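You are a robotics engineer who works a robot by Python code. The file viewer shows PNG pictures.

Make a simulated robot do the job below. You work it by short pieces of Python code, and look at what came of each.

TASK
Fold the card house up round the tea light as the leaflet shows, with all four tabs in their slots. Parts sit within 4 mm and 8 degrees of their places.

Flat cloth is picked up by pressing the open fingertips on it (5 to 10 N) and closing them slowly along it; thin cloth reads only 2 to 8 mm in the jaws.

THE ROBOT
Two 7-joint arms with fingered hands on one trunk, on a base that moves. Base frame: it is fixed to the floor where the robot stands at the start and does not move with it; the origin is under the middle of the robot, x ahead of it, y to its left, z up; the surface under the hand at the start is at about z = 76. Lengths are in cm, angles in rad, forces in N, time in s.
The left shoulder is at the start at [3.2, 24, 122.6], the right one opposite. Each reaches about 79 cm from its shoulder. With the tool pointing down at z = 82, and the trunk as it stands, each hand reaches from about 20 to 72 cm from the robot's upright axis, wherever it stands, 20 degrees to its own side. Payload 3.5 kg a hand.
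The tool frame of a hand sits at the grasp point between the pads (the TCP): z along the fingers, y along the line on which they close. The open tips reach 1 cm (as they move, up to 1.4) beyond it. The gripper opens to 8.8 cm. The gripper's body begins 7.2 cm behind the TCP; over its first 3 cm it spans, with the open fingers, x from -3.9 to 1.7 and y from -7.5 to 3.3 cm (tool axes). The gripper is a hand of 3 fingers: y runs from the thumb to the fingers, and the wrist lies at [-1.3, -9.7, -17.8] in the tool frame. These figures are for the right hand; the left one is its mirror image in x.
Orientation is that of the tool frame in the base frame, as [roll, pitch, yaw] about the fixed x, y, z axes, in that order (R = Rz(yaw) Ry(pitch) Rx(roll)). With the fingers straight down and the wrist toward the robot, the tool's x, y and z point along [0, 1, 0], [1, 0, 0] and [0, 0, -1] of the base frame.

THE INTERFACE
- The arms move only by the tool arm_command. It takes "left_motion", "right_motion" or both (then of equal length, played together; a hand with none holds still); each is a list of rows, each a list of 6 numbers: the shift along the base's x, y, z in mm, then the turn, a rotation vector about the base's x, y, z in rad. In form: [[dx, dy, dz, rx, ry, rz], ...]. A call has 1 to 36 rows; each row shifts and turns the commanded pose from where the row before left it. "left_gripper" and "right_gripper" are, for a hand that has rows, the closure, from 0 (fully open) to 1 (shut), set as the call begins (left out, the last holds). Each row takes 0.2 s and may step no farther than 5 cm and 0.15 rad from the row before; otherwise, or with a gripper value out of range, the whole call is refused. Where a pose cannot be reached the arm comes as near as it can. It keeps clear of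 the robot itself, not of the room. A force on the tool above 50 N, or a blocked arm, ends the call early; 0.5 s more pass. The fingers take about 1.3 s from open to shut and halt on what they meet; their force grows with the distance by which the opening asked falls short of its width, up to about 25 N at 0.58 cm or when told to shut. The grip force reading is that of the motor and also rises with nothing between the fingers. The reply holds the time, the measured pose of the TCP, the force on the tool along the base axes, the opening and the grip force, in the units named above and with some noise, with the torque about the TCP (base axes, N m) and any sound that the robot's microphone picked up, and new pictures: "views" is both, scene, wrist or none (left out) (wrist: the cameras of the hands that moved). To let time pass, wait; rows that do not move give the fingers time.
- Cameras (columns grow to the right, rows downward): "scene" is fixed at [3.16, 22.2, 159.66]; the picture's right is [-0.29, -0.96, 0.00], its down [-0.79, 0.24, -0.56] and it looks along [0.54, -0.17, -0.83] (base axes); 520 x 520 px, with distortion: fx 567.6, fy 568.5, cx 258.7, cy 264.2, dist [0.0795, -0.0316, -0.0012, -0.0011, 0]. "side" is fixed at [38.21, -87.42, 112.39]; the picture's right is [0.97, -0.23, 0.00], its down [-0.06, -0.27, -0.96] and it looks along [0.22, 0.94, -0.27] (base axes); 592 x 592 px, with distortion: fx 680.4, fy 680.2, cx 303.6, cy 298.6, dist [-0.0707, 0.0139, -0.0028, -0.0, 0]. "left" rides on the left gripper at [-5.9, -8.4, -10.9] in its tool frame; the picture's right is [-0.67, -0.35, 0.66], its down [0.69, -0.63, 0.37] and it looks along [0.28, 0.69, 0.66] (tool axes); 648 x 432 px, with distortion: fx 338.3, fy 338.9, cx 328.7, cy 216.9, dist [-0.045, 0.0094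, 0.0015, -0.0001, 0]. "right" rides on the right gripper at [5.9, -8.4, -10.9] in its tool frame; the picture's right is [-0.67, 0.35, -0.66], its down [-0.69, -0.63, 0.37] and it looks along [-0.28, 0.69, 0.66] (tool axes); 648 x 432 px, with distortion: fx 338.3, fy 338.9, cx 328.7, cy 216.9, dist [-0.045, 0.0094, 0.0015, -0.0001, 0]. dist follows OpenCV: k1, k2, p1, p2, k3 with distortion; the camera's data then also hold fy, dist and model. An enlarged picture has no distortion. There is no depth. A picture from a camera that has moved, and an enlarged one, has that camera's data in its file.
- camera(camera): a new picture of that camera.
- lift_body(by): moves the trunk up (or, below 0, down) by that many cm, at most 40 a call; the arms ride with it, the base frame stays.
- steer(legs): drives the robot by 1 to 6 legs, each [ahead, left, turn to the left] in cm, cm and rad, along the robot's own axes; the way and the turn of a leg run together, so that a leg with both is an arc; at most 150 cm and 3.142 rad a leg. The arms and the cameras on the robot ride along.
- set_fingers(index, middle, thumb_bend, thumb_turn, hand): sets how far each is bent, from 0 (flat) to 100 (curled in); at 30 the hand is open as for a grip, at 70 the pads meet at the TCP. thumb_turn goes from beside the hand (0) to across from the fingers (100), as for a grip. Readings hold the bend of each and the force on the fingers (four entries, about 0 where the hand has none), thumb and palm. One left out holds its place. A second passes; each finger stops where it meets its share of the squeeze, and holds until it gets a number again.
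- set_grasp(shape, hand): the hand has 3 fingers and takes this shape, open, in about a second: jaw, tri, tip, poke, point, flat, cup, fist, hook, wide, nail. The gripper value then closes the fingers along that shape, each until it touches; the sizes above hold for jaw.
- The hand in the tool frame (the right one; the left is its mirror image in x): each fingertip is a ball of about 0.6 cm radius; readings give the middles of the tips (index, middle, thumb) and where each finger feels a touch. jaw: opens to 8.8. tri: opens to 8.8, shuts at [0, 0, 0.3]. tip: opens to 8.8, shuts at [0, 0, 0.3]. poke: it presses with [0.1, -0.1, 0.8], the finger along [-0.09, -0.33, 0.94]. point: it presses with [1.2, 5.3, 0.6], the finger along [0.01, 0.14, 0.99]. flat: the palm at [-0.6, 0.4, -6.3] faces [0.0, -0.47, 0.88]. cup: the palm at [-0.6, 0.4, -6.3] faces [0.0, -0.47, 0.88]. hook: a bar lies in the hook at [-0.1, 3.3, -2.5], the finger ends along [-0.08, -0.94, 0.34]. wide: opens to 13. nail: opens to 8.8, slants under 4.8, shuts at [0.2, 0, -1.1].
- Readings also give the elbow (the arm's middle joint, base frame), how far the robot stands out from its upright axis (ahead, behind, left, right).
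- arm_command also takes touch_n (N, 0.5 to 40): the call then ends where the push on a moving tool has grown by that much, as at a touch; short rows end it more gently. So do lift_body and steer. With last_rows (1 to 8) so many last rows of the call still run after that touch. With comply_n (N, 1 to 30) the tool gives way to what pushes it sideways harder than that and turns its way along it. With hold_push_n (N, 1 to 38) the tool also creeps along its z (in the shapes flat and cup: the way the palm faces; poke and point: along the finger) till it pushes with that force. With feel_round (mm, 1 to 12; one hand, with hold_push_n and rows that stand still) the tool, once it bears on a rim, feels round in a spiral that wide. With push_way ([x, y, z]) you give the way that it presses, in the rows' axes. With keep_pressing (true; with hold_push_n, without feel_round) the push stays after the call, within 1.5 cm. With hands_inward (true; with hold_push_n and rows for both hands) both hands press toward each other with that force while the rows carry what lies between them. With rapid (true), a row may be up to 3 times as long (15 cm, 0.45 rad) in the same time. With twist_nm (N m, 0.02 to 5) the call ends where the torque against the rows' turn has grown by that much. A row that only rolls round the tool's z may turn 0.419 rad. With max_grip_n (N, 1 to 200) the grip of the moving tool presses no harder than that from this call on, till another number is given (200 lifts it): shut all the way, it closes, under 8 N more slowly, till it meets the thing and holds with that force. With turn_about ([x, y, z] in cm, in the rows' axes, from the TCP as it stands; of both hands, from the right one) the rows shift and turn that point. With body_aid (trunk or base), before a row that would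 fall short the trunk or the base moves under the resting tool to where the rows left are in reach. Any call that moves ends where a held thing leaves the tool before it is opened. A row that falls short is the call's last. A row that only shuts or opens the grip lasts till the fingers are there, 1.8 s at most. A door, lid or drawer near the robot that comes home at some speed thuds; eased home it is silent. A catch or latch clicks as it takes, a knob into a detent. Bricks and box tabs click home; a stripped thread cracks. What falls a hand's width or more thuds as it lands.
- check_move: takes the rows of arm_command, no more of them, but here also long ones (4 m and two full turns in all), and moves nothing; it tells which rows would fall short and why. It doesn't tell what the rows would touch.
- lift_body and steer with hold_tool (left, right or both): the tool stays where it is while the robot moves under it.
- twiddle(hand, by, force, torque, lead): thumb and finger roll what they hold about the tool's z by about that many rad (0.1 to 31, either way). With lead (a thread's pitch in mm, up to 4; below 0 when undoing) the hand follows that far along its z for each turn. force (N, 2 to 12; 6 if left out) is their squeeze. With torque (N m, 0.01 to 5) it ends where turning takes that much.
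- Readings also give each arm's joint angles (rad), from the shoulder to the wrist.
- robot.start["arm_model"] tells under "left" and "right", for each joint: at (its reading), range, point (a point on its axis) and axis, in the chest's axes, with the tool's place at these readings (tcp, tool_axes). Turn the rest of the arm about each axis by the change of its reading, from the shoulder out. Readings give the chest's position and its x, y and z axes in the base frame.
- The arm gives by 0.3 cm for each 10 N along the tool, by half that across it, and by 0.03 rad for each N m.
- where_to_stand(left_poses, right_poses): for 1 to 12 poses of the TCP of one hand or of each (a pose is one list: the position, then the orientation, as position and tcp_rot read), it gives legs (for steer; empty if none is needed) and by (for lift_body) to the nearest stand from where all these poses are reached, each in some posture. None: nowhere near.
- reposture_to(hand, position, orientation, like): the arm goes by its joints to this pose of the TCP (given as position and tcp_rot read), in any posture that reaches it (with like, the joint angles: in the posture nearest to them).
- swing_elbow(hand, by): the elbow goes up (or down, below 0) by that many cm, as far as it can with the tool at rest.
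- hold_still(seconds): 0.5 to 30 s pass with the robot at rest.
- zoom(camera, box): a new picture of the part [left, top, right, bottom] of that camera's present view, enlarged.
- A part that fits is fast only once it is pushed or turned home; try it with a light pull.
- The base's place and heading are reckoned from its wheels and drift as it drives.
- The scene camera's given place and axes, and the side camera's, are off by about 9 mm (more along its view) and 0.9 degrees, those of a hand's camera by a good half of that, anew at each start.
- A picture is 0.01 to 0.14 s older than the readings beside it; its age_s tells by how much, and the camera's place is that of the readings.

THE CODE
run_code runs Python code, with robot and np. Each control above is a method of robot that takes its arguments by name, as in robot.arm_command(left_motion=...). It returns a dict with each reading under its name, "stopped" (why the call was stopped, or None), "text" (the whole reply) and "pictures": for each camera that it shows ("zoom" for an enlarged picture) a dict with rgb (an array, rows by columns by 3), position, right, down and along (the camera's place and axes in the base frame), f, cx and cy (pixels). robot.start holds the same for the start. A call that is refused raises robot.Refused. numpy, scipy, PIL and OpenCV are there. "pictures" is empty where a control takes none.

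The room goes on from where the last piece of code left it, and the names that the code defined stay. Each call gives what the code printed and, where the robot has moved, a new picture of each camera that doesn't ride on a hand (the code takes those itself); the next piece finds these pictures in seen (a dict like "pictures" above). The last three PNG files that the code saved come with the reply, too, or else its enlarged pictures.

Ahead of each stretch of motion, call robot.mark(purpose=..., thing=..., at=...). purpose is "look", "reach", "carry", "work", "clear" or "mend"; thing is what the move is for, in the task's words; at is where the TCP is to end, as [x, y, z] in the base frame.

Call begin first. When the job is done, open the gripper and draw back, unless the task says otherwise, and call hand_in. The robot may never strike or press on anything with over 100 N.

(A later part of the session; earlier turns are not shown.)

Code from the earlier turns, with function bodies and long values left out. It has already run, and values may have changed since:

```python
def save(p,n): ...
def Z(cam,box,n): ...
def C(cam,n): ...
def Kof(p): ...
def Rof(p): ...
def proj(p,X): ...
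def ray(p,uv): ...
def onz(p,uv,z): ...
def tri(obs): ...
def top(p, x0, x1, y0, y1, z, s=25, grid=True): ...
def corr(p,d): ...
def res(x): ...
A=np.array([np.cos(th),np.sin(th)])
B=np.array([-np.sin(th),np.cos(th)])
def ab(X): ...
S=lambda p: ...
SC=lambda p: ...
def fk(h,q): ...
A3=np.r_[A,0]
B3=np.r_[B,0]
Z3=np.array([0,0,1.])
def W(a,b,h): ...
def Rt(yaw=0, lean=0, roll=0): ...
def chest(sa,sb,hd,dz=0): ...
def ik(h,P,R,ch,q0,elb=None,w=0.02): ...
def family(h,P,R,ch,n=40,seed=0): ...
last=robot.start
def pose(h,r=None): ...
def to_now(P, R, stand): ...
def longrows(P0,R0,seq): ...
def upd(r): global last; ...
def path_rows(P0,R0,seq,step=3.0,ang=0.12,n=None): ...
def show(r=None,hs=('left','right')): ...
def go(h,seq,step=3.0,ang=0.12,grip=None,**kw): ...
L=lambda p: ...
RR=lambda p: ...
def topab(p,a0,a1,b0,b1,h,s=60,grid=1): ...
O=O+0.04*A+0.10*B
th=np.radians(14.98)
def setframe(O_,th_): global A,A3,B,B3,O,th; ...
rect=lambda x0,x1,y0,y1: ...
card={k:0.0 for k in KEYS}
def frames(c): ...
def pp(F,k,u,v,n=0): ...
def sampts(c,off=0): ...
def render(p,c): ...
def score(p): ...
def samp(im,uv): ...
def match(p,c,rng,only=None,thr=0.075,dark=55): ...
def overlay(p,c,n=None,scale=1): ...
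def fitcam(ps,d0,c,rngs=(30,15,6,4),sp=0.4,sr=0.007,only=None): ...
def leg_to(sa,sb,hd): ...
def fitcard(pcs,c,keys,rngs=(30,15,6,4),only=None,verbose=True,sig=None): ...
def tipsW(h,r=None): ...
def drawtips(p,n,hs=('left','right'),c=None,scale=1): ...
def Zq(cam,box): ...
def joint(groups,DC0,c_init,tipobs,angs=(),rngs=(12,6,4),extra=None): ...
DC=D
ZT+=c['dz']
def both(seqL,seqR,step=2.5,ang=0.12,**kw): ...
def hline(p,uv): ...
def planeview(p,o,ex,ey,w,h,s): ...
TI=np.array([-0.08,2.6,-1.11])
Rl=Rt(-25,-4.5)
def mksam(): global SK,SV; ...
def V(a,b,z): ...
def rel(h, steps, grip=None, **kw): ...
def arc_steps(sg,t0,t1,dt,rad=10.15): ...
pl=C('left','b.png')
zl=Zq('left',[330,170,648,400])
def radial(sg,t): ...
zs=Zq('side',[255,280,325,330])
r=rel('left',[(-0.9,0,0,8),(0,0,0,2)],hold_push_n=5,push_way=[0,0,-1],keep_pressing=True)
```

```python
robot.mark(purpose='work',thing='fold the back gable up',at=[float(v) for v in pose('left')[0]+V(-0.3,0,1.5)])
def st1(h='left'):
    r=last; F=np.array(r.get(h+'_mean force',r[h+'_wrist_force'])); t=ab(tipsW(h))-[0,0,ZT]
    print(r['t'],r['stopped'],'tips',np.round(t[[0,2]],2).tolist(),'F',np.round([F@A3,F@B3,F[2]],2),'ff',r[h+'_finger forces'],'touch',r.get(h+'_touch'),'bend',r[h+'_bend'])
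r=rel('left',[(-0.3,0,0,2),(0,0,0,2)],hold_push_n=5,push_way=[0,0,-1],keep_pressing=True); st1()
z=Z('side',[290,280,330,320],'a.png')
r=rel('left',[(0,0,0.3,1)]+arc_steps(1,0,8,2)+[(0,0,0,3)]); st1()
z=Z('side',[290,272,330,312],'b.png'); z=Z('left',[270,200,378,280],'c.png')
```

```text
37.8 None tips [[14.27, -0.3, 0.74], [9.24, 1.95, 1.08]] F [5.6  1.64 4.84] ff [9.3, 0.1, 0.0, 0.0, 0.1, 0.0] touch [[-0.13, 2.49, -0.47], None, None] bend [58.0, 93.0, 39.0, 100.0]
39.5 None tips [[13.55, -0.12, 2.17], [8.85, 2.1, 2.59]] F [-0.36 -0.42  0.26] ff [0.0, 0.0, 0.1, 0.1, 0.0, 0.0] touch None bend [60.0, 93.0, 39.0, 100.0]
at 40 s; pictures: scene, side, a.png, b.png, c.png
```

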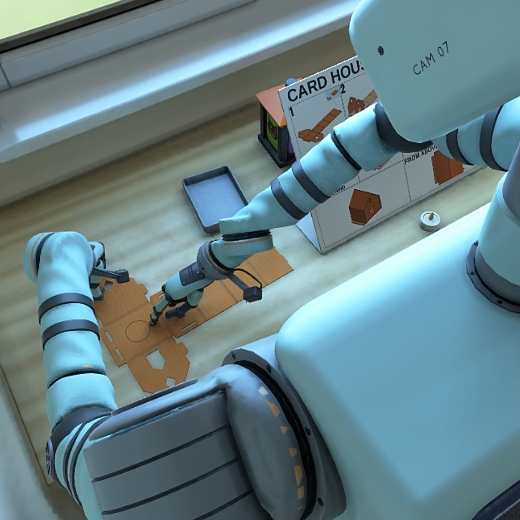

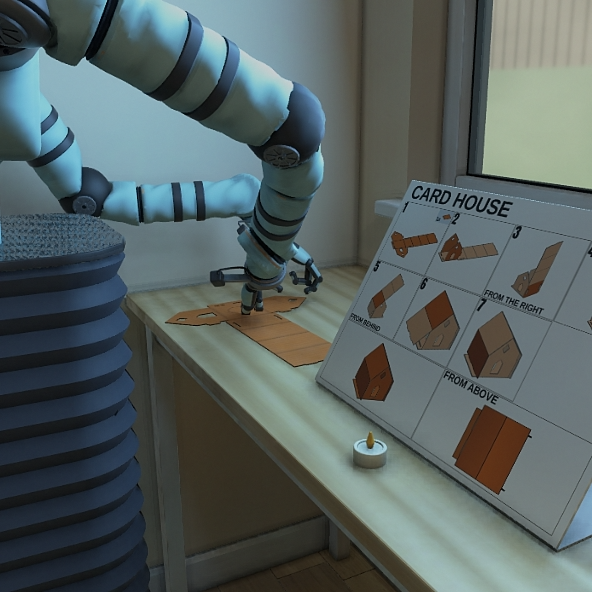

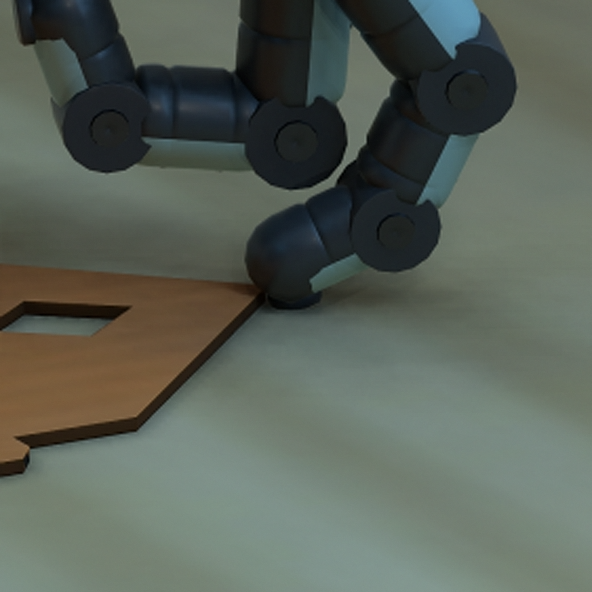

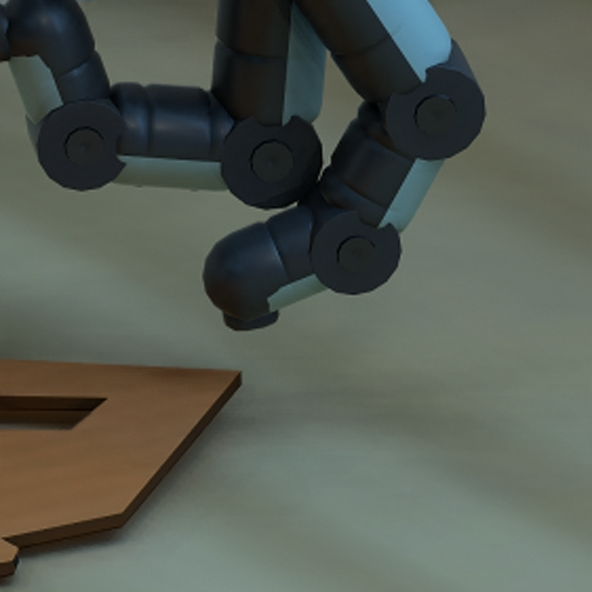

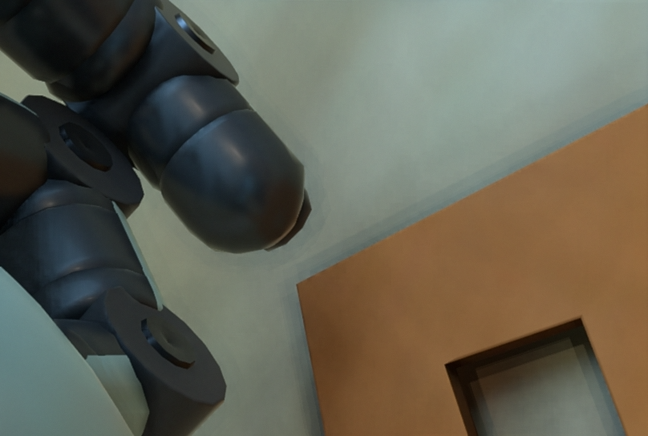

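```python
def meas(keys,c0,boxes,rngs=(30,15,6,4),only=None,sig=None):
    ps=[corr(Zq(cam,b) if b is not None else robot.camera(camera=cam)['pictures'][cam],DC[cam]) for cam,b in boxes]
    return fitcard(ps,c0,keys,rngs=rngs,only=only,sig=sig),ps
bx=[('side',[160,270,250,360]),('side',[240,270,335,370]),('scene',[85,250,235,400])]
c1,ps=meas(['da','db','yaw','back'],{**card,'yaw':2,'back':2},bx)
overlay(ps[1],c1,'a.png',1.5)
upd(robot.hold_still(seconds=1.5)); show()
c2,ps=meas(['da','db','yaw','back'],c1,bx,rngs=(15,6,4))
z=Z('side',[290,272,330,312],'b.png')
```

```text
n [192, 243, 508] med 0.56 {'da': -0.23, 'db': 0.05, 'yaw': 2.4, 'back': 2.13}
t 41.0 stopped: None []
  left tcp [11.22  1.06  1.27] F(a,b,z) [ 0.6  0.4 -0.7] open 4.0 ff [0.1, 0.0, 0.0, 0.0, 0.0, 0.1] elbow [-24.12  11.91  97.61] q [ 0.5   0.3  -0.22  1.24  0.84 -1.22  0.12]
    tips [[13.56, -0.11, 2.17], [11.48, 1.76, 5.26], [8.85, 2.11, 2.58]] bend [60.0, 93.0, 39.0, 100.0]
  right tcp [-0.87 -8.2  -0.03] F(a,b,z) [-1.5  1.2 11.1] open 8.06 ff [12.4, 0.0, 0.0, 0.1, 0.0, 0.0] elbow [-11.1  -41.06 110.4 ] q [ 1.24  0.22 -1.86  1.18 -2.33  0.18 -2.6 ]
    tips [[-0.33, -2.96, 0.69], [-0.51, -9.63, 4.74], [-1.45, -5.52, 2.45]] bend [29.0, 100.0, 100.0, 88.0]
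n [193, 243, 495] med 0.54 {'da': -0.23, 'db': 0.05, 'yaw': 2.4, 'back': 2.14}
at 41 s; pictures: scene, side, a.png, b.png
```

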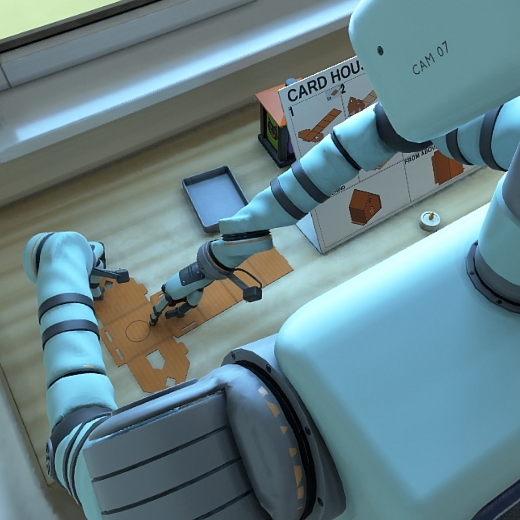

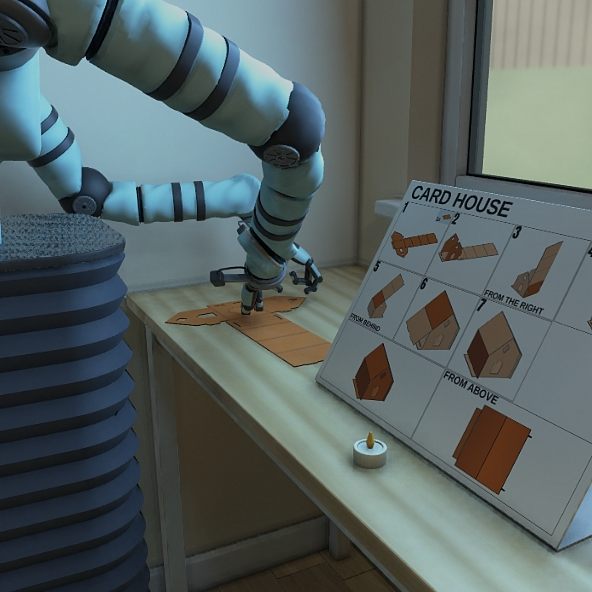

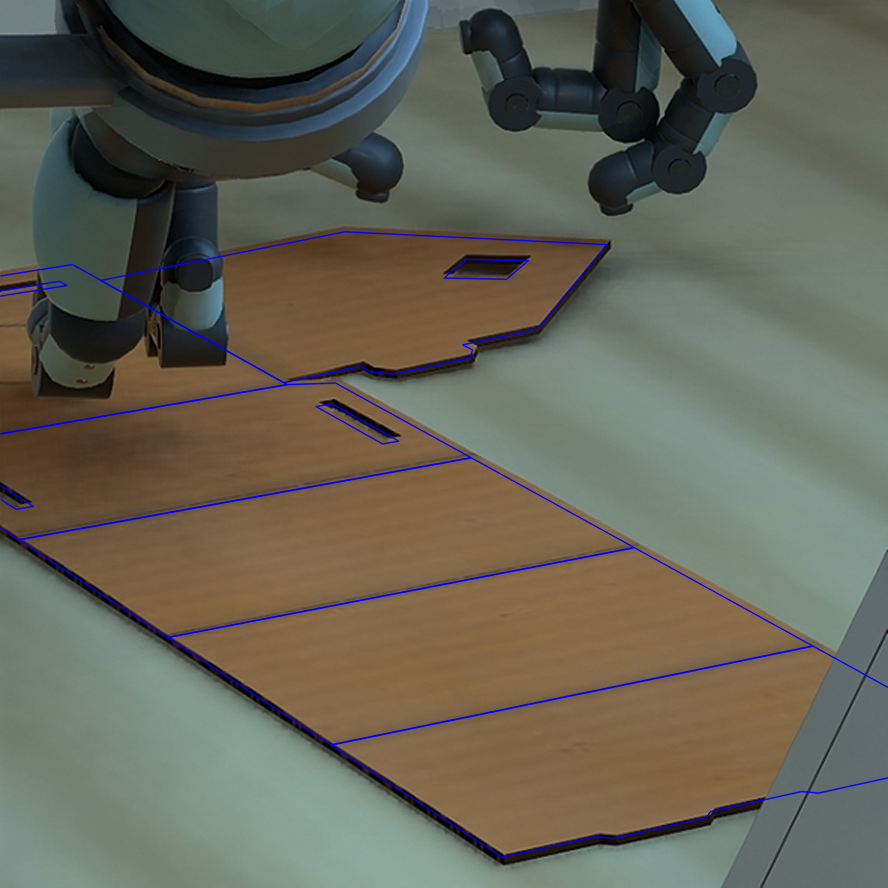

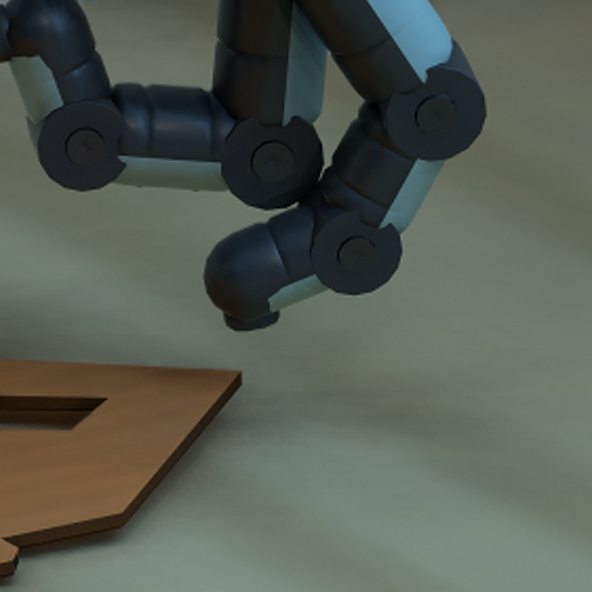

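```python
def adopt(c):
    global card
    setframe(O+c['da']*A+c['db']*B,th+np.radians(c['yaw'])); card={**c,'da':0.0,'db':0.0,'yaw':0.0}
adopt(c2); st1()
Rl=Rt(-25,-11)
robot.mark(purpose='mend',thing='get the fingertip to the raised back gable peak',at=[float(v) for v in W(14.7,0,0.8)-Rl@TI])
r=go('left',[(W(15.0,0,2.2)-Rl@TI,Rl),(W(15.35,0,0.95)-Rl@TI,Rl)],step=1.0); st1()
zl=Zq('left',[270,170,450,330]); cL=fitcard([L(zl)],card,['da','db','dz'],rngs=(25,12,5,4)); drawtips(L(zl),'a.png',('left',),cL,1.5)
z=Z('side',[290,272,330,312],'b.png')
```

```text
41.0 None tips [[13.78, -0.73, 2.17], [9.17, 1.68, 2.58]] F [0.06 0.31 0.11] ff [0.1, 0.0, 0.0, 0.0, 0.0, 0.1] touch None bend [60.0, 93.0, 39.0, 100.0]
42.3 None tips [[15.39, 0.04, 0.86], [10.77, 2.24, 1.88]] F [-0.95 -0.01  1.1 ] ff [0.0, 0.0, 0.1, 0.1, 0.0, 0.0] touch None bend [60.0, 93.0, 39.0, 100.0]
n [49] med 0.24 {'da': -0.07, 'db': 0.07, 'dz': 0.21}
at 42 s; pictures: scene, side, a.png, b.png
```

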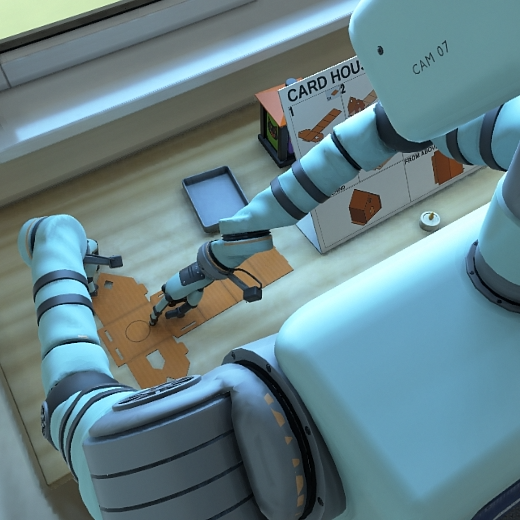

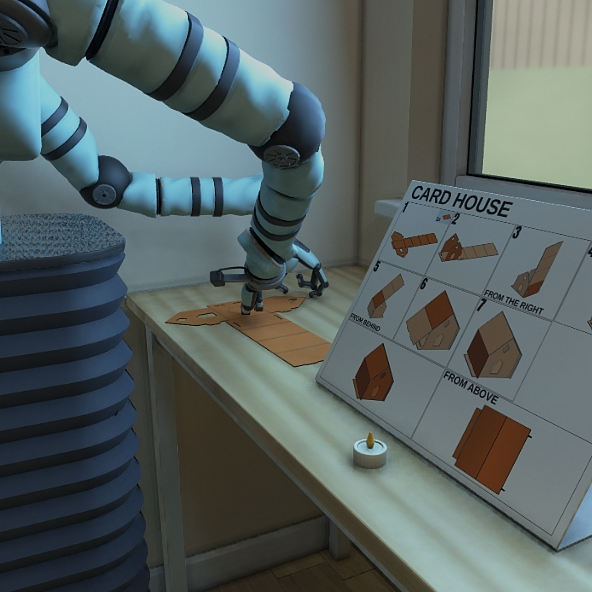

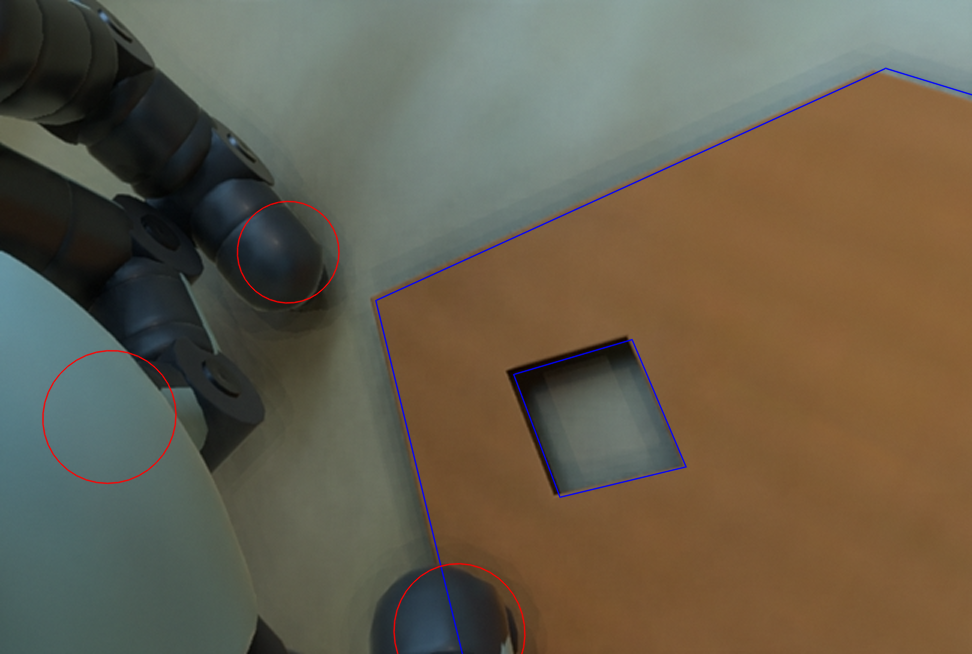

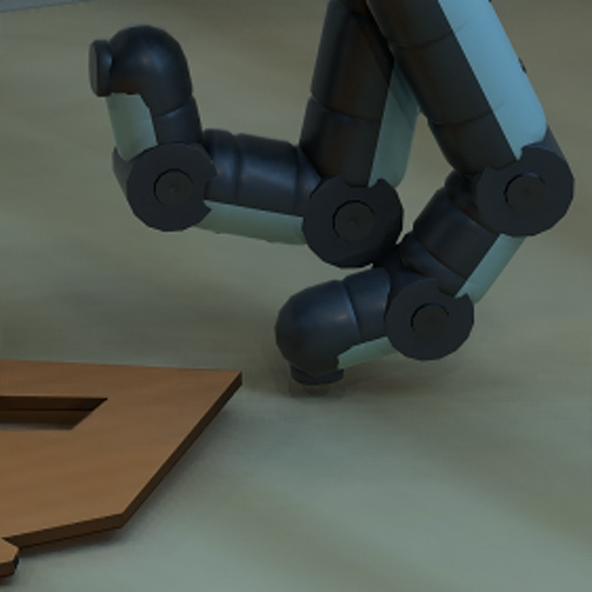

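```python
robot.mark(purpose='work',thing='fold the back gable up',at=[float(v) for v in W(14.4,0,3)-Rl@TI])
r=rel('left',[(0,0,-0.6,5)],touch_n=2.5); st1()
r=rel('left',[(-1.2,0,-0.1,10)],touch_n=3.5); st1()
z=Z('side',[290,272,330,312],'a.png')
r=rel('left',[(-0.08,0,0.15,1)]+arc_steps(1,2,14,2.5)+[(0,0,0,2)]); st1()
z=Z('side',[290,268,330,308],'b.png')
```

```text
43.7 stopped in row 5 (left hand): the force on the tool changed by as much as was asked; the commanded pose now lies on the row's line, as far along as the tool got tips [[15.45, -0.05, 0.59], [10.82, 2.16, 1.6]] F [-0.73  0.02  1.9 ] ff [1.6, 0.1, 0.0, 0.0, 0.0, 0.0] touch [[-0.38, 2.38, -0.39], None, None] bend [61.0, 93.0, 39.0, 100.0]
46.4 stopped in row 10 (left hand): the force on the tool changed by as much as was asked; the commanded pose now lies on the row's line, as far along as the tool got tips [[14.52, 0.03, 0.72], [9.85, 2.2, 1.75]] F [ 2.18 -0.06  1.4 ] ff [3.3, 0.0, 0.1, 0.0, 0.0, 0.0] touch [[-0.31, 2.46, -0.55], None, None] bend [60.0, 93.0, 39.0, 100.0]
48.1 None tips [[14.27, 0.05, 2.65], [9.46, 2.23, 3.87]] F [4.77 0.06 0.85] ff [6.6, 0.1, 0.0, 0.1, 0.1, 0.0] touch [[-0.18, 2.55, -0.54], None, None] bend [58.0, 93.0, 39.0, 100.0]
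at 48 s; pictures: scene, side, a.png, b.png
```

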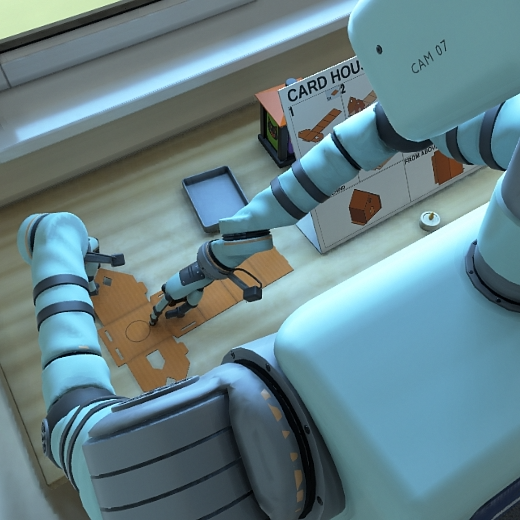

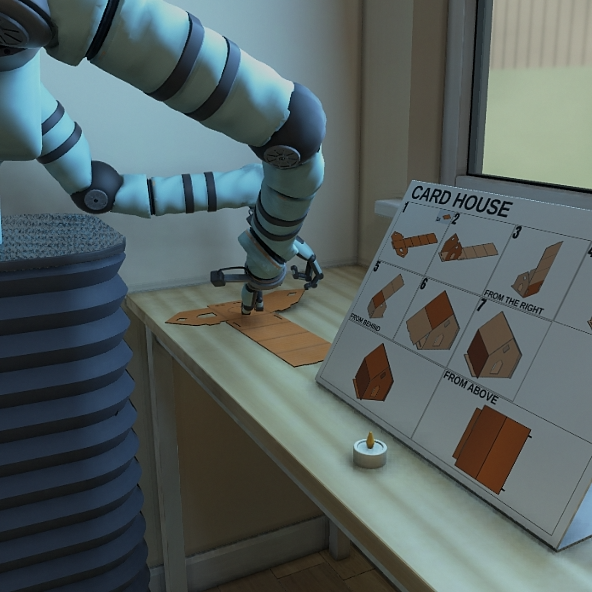

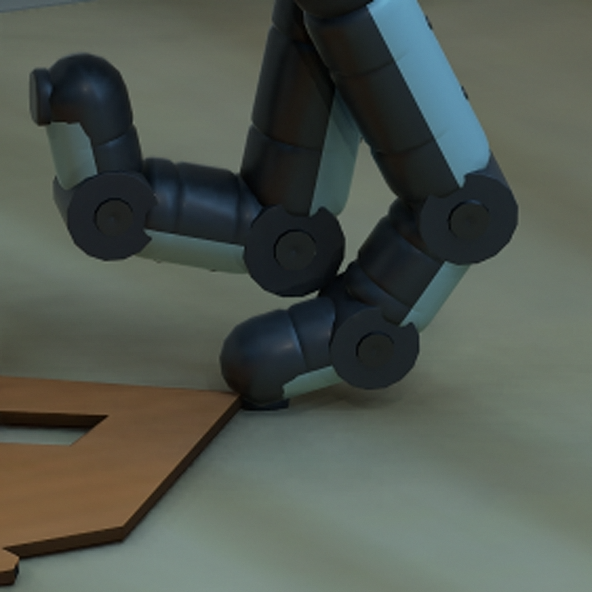

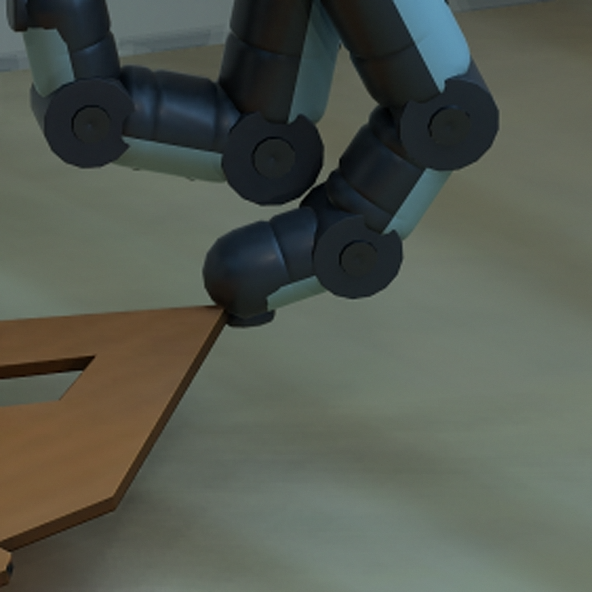

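```python
r=rel('left',[(0.08,0,0,1)]+arc_steps(1,12,21,3)); st1()
bx=[('side',[255,255,335,335])]
ch_,ps=meas(['back'],{**card,'back':20},bx,only=['back'])
r=rel('left',[(0.9,0,0.1,2)]); st1()
c1,ps=meas(['back'],ch_,bx,only=['back'],rngs=(50,30,15,6,4)); overlay(ps[0],c1,'a.png',1.5)
```

```text
49.4 None tips [[13.79, -0.22, 4.54], [9.05, 2.14, 5.49]] F [3.88 0.98 0.8 ] ff [6.8, 0.1, 0.1, 0.0, 0.0, 0.0] touch [[-0.22, 2.31, -0.6], None, None] bend [60.0, 93.0, 39.0, 100.0]
n [72] med 0.72 {'back': 21.66}
50.3 None tips [[14.4, -0.15, 4.53], [9.96, 2.11, 5.49]] F [-0.33  0.94  0.4 ] ff [0.0, 0.0, 0.1, 0.0, 0.1, 0.1] touch None bend [62.0, 93.0, 39.0, 100.0]
n [70] med 0.42 {'back': 2.59}
at 50 s; pictures: scene, side, a.png
```

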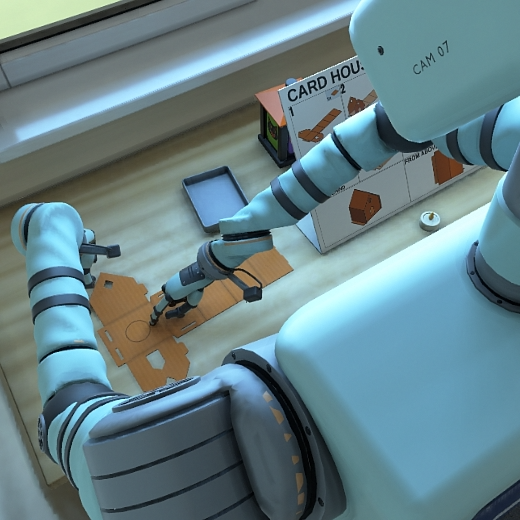

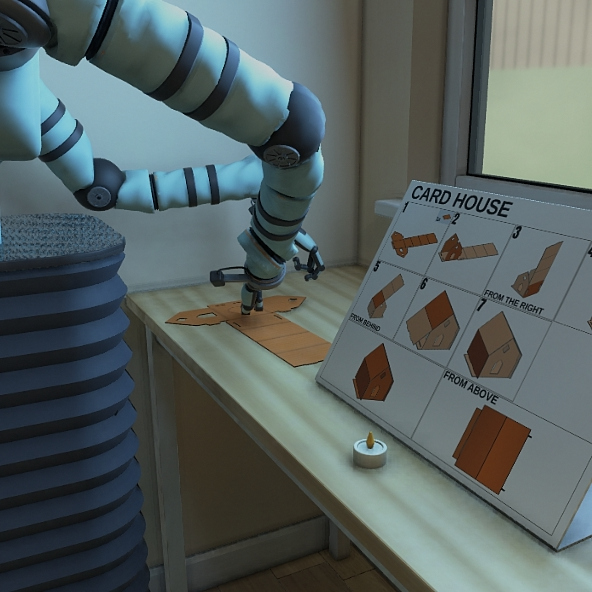

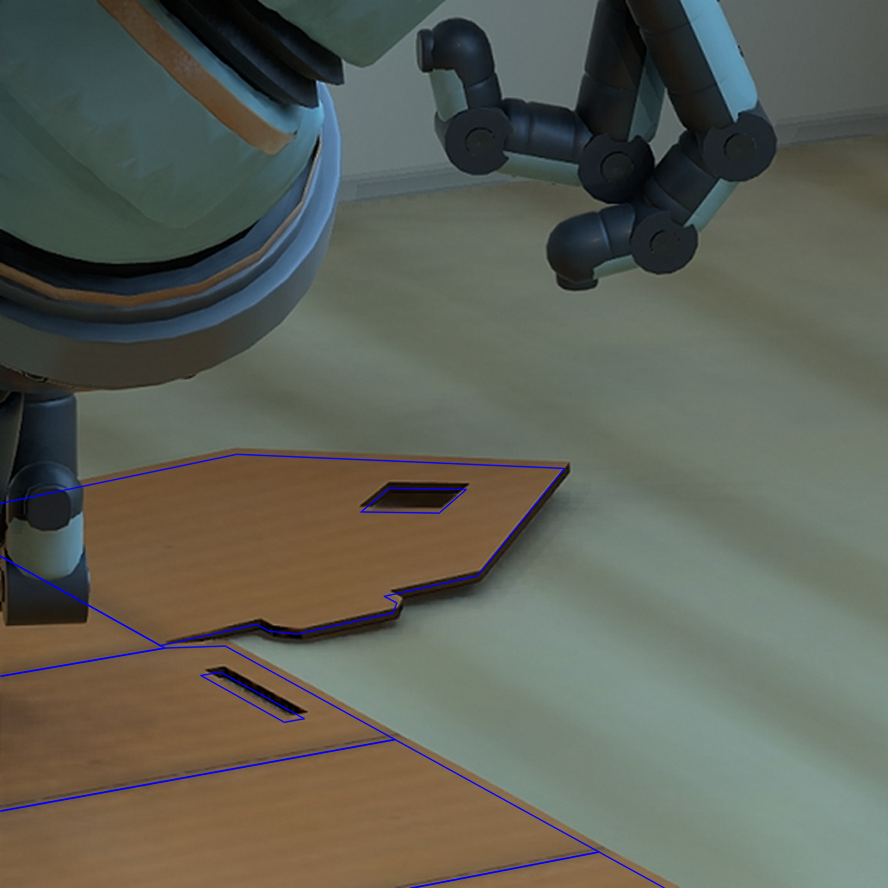

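```python
card['back']=2.6
robot.mark(purpose='mend',thing='catch the back gable peak again',at=[float(v) for v in W(14.5,0,0.72)-Rl@TI])
r=rel('left',[(0.7,0.1,-1.3,1),(0.15,0,-2.2,2)]); st1()
r=rel('left',[(0,0,-0.8,6)],touch_n=2.5); st1()
r=rel('left',[(-1.2,0,-0.1,10)],touch_n=3.5); st1()
def arc2(sg,t0,t1,dt,rad0,rad1):
    n=int(np.ceil(abs(t1-t0)/dt)); ts=np.radians(np.linspace(t0,t1,n+1)); rs=np.linspace(rad0,rad1,n+1)
    return [(sg*(rs[i+1]*np.cos(ts[i+1])-rs[i]*np.cos(ts[i])),0,rs[i+1]*np.sin(ts[i+1])-rs[i]*np.sin(ts[i]),1) for i in range(n)]
robot.mark(purpose='work',thing='fold the back gable up',at=[float(v) for v in W(4.4,0,10.6)-Rl@TI])
if r['left_finger forces'][0]>2:
    r=rel('left',[(-0.06,0,0.15,1)]+arc2(1,1,13,3,9.83,9.83)+arc2(1,13,45,4.6,9.83,9.85)); st1()
c1,ps=meas(['back'],{**card,'back':44},[('side',[245,240,335,330])],only=['back'],rngs=(40,20,8,4)); overlay(ps[0],c1,'a.png',1.5)
pl=C('left','b.png')
```

```text
51.4 None tips [[15.34, 0.04, 0.96], [10.76, 2.24, 2.13]] F [-0.26  0.19  0.7 ] ff [0.1, 0.0, 0.1, 0.0, 0.0, 0.1] touch None bend [60.0, 93.0, 39.0, 100.0]
52.8 stopped in row 5 (left hand): the force on the tool changed by as much as was asked; the commanded pose now lies on the row's line, as far along as the tool got tips [[15.52, -0.15, 0.8], [10.73, 2.13, 1.88]] F [0.27 1.17 1.5 ] ff [2.0, 0.1, 0.0, 0.0, 0.0, 0.0] touch [[-0.36, 2.38, -0.38], None, None] bend [60.0, 93.0, 39.0, 100.0]
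55.5 stopped in row 10 (left hand): the force on the tool changed by as much as was asked; the commanded pose now lies on the row's line, as far along as the tool got tips [[14.62, 0.13, 0.71], [9.86, 2.26, 1.79]] F [ 0.8  -0.46  1.3 ] ff [2.3, 0.0, 0.0, 0.0, 0.0, 0.0] touch [[-0.27, 2.27, -0.64], None, None] bend [60.0, 93.0, 39.0, 100.0]
58.4 None tips [[11.51, -0.01, 7.5], [6.98, 2.36, 8.64]] F [-0.79  0.15 -0.2 ] ff [0.0, 0.0, 0.0, 0.0, 0.1, 0.0] touch None bend [59.0, 93.0, 39.0, 100.0]
n [3] med 0.19 {'back': 33.4}
at 58 s; pictures: scene, side, a.png, b.png
```

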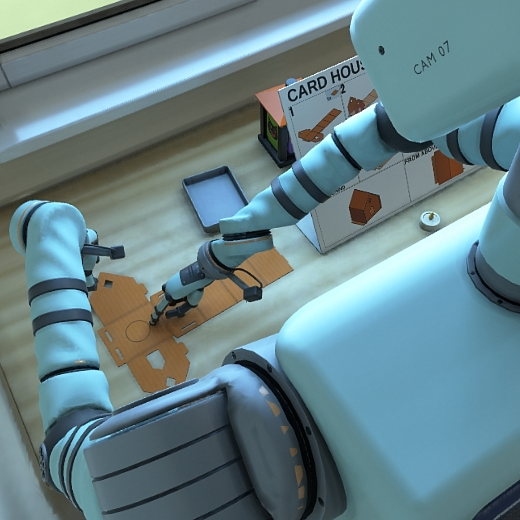

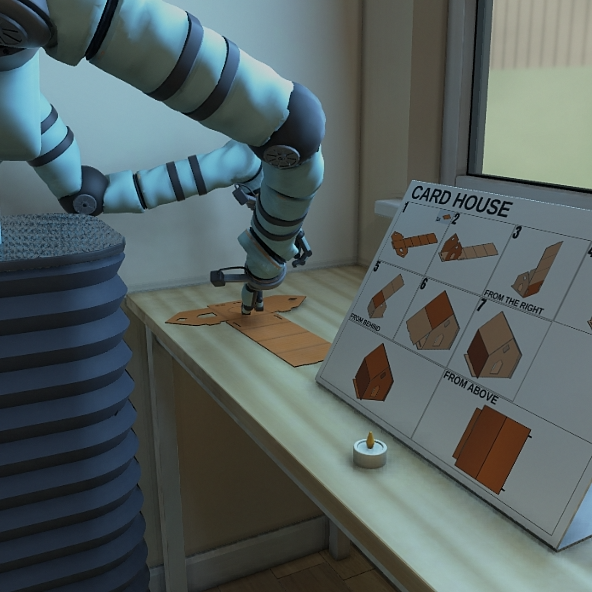

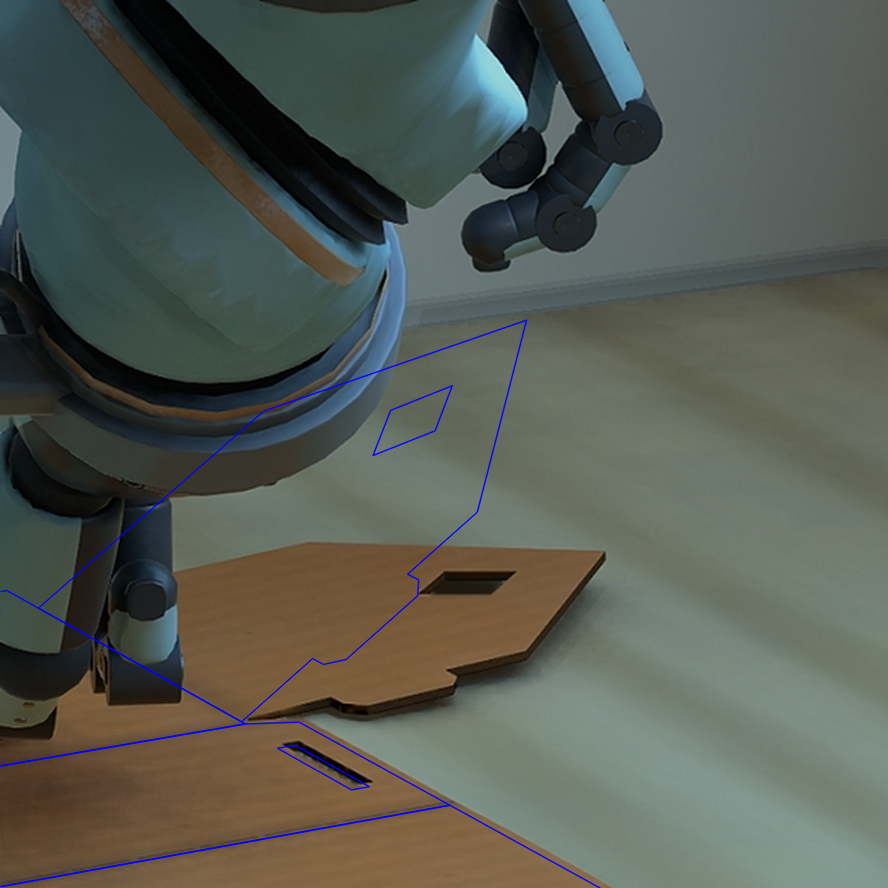

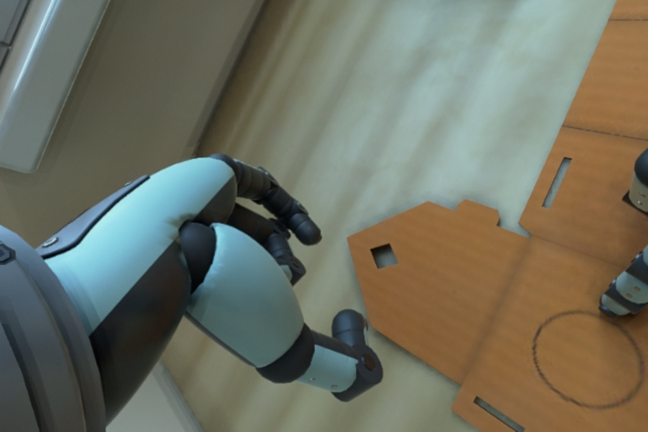

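```python
bx=[('side',[160,270,250,360]),('side',[240,270,335,370]),('scene',[85,250,235,400])]
c1,ps=meas(['da','db','yaw','back'],{**card,'back':4},bx)
c1,ps=meas(['back'],c1,[('side',[265,280,315,330])],only=['back'],rngs=(15,6,4)); overlay(ps[0],c1,'a.png',1.5)
show()
```

```text
n [192, 236, 571] med 0.54 {'da': 0.0, 'db': -0.01, 'yaw': -0.01, 'back': 3.53}
n [58] med 0.38 {'back': 3.6}
t 58.4 stopped: None []
  left tcp [9.2  1.28 7.04] F(a,b,z) [-0.8  0.1 -0.2] open 4.03 ff [0.0, 0.0, 0.0, 0.0, 0.1, 0.0] elbow [-23.11  13.38  97.67] q [ 0.5   0.32 -0.18  1.47  0.93 -1.64  0.39]
    tips [[11.51, -0.01, 7.5], [9.87, 1.76, 11.01], [6.98, 2.36, 8.64]] bend [59.0, 93.0, 39.0, 100.0]
  right tcp [-0.98 -8.29 -0.03] F(a,b,z) [-1.1 -0.7 13. ] open 0.01 ff [12.9, 0.0, 0.0, 0.0, 0.1, 0.0] elbow [-12.81 -40.53 110.72] q [ 1.24  0.22 -1.86  1.18 -2.34  0.18 -2.6 ]
    tips [[-0.05, -2.99, 0.56], [-0.66, -9.74, 4.74], [-1.43, -5.59, 2.45]] bend [28.0, 100.0, 100.0, 88.0]
at 58 s; pictures: a.png
```

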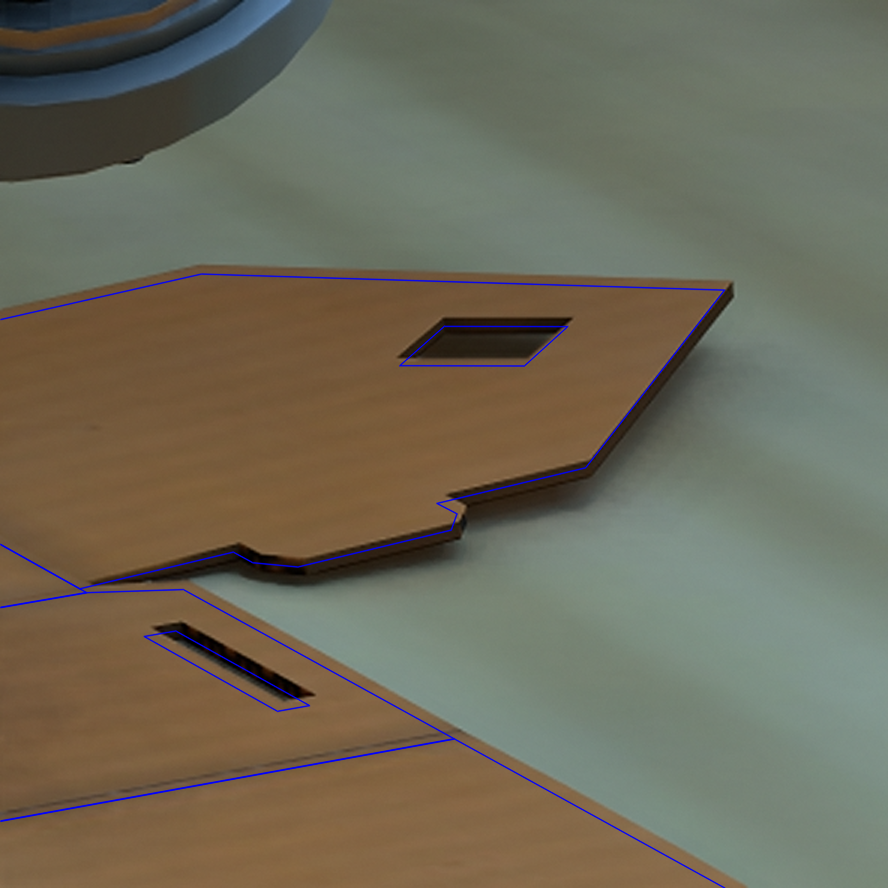

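```python
card['back']=3.6
robot.mark(purpose='mend',thing='catch the raised back gable peak with the pad',at=[float(v) for v in W(14.7,0,0.7)-Rl@TI])
r=rel('left',[(3.5,0,-3.3,2),(0.35,0,-3.1,2)]); st1()
r=rel('left',[(0,0,-0.9,6)],touch_n=3); st1()
r=rel('left',[(-1.2,0,-0.1,10)],touch_n=3.5); st1()
z=Z('side',[290,272,330,312],'a.png')
```

```text
59.6 None tips [[15.34, -0.22, 1.19], [10.81, 2.15, 2.35]] F [1.1  0.49 0.  ] ff [0.0, 0.0, 0.0, 0.0, 0.0, 0.0] touch None bend [59.0, 93.0, 39.0, 100.0]
61.2 stopped in row 6 (left hand): the force on the tool changed by as much as was asked; the commanded pose now lies on the row's line, as far along as the tool got tips [[15.57, -0.06, 0.77], [10.81, 2.22, 1.72]] F [-0.3   0.72  1.4 ] ff [1.1, 0.0, 0.1, 0.0, 0.0, 0.0] touch [[-0.26, 2.32, -0.44], None, None] bend [60.0, 93.0, 39.0, 100.0]
64.0 stopped in row 10 (left hand): the force on the tool changed by as much as was asked; the commanded pose now lies on the row's line, as far along as the tool got tips [[14.53, -0.01, 0.69], [9.82, 2.13, 1.76]] F [ 1.01 -0.11  1.7 ] ff [3.6, 0.0, 0.0, 0.0, 0.1, 0.0] touch [[-0.34, 2.34, -0.58], None, None] bend [60.0, 93.0, 39.0, 100.0]
at 64 s; pictures: scene, side, a.png
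```

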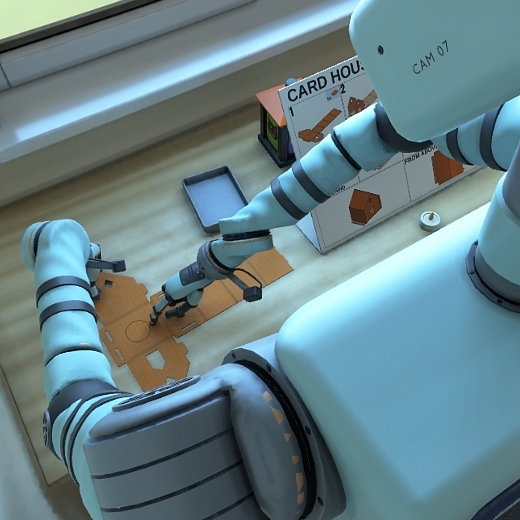

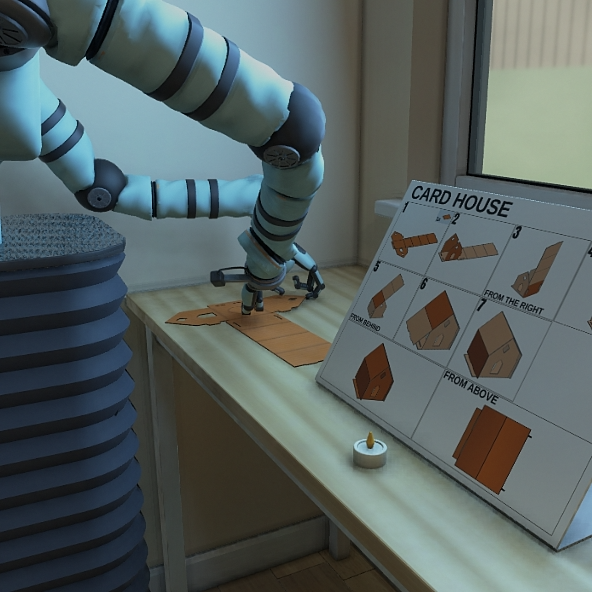

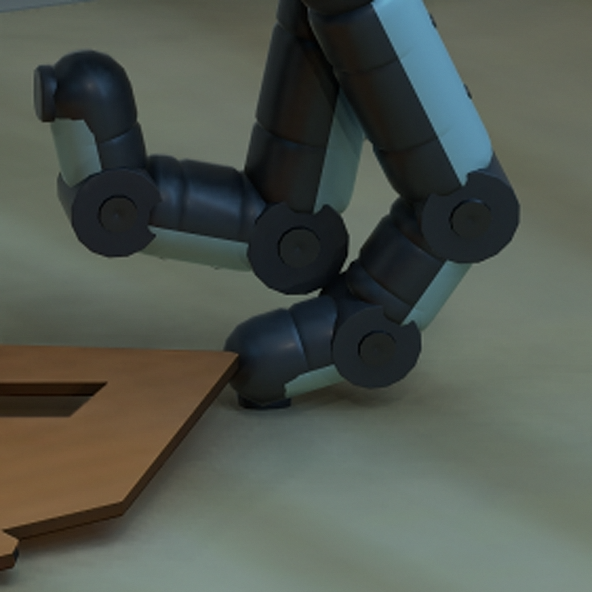

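```python
z=Z('left',[270,200,378,280],'a.png')
robot.mark(purpose='work',thing='fold the back gable up',at=[float(v) for v in W(4.0,0,9.4)-Rl@TI])
r=rel('left',[(-0.12,0,0.15,1)]+arc2(1,3.3,16,3.2,10.35,10.3)); st1()
z=Z('side',[285,262,330,307],'b.png')
```

```text
65.3 None tips [[13.74, -0.11, 3.16], [9.26, 2.02, 4.06]] F [ 0.42 -0.34  0.  ] ff [0.7, 0.0, 0.0, 0.1, 0.0, 0.0] touch [[-0.23, 2.23, -1.54], None, None] bend [62.0, 93.0, 39.0, 100.0]
at 65 s; pictures: scene, side, a.png, b.png
```

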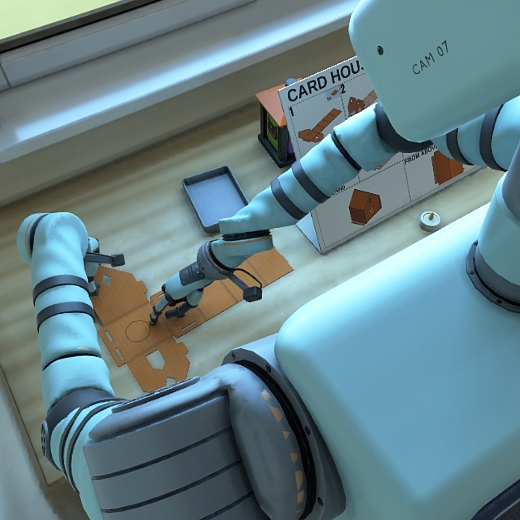

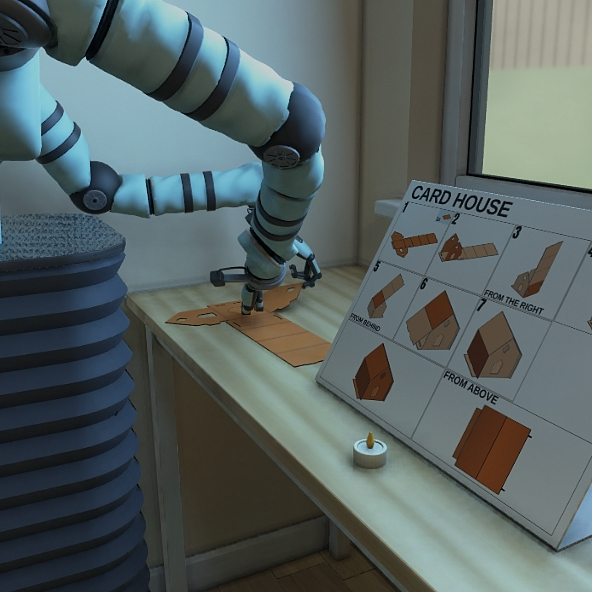

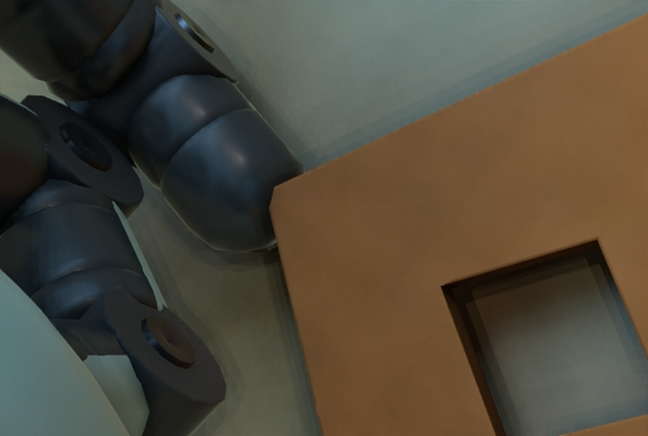

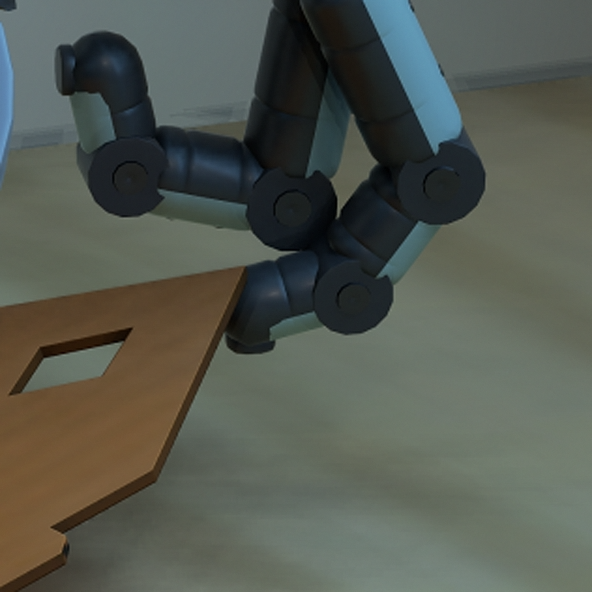

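```python
def polar(sg,X):
    q=ab(X)[0]; x=sg*q[0]-3.98; z=q[2]-ZT-0.095
    return np.hypot(x,z),np.degrees(np.arctan2(z,x))
rho,phi=polar(1,tipsW('left')[0]); print(rho,phi)
r=rel('left',[(0,0.1,0,1)]*0+arc2(1,phi,42,5,rho,9.3)+arc2(1,42,100,7.5,9.3,9.3)); st1(); show(hs=['left'])
print(polar(1,tipsW('left')[0]))
pl=C('left','a.png'); pr=C('right','b.png')
c1=fitcard([L(pl)],{**card,'back':104},['da','db','dz','yaw','back'],rngs=(20,10,5,4)); overlay(L(pl),c1,'a.png',1.5)
```

```text
10.228661665325614 17.41126288324342
69.1 None tips [[2.47, -0.08, 9.0], [-2.16, 2.26, 10.14]] F [ 0.41 -0.03  0.5 ] ff [0.3, 0.0, 0.0, 0.0, 0.0, 0.0] touch [[-0.27, 2.2, -0.51], None, None] bend [60.0, 93.0, 39.0, 100.0]
t 69.1 stopped: None []
  left tcp [0.09 1.23 8.47] F(a,b,z) [ 0.4 -0.   0.5] open 3.97 ff [0.3, 0.0, 0.0, 0.0, 0.0, 0.0] elbow [-30.51  15.03  94.89] q [ 0.25  0.33 -0.19  1.89  0.98 -1.85  0.57]
    tips [[2.47, -0.08, 9.0], [0.81, 1.7, 12.38], [-2.16, 2.26, 10.14]] bend [60.0, 93.0, 39.0, 100.0]
(np.float64(9.027882486805508), np.float64(99.62852437484327))
n [488] med 0.4 {'da': 0.19, 'db': 0.06, 'dz': -0.14, 'yaw': 0.02, 'back': 104.07}
at 69 s; pictures: scene, side, b.png, a.png
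```

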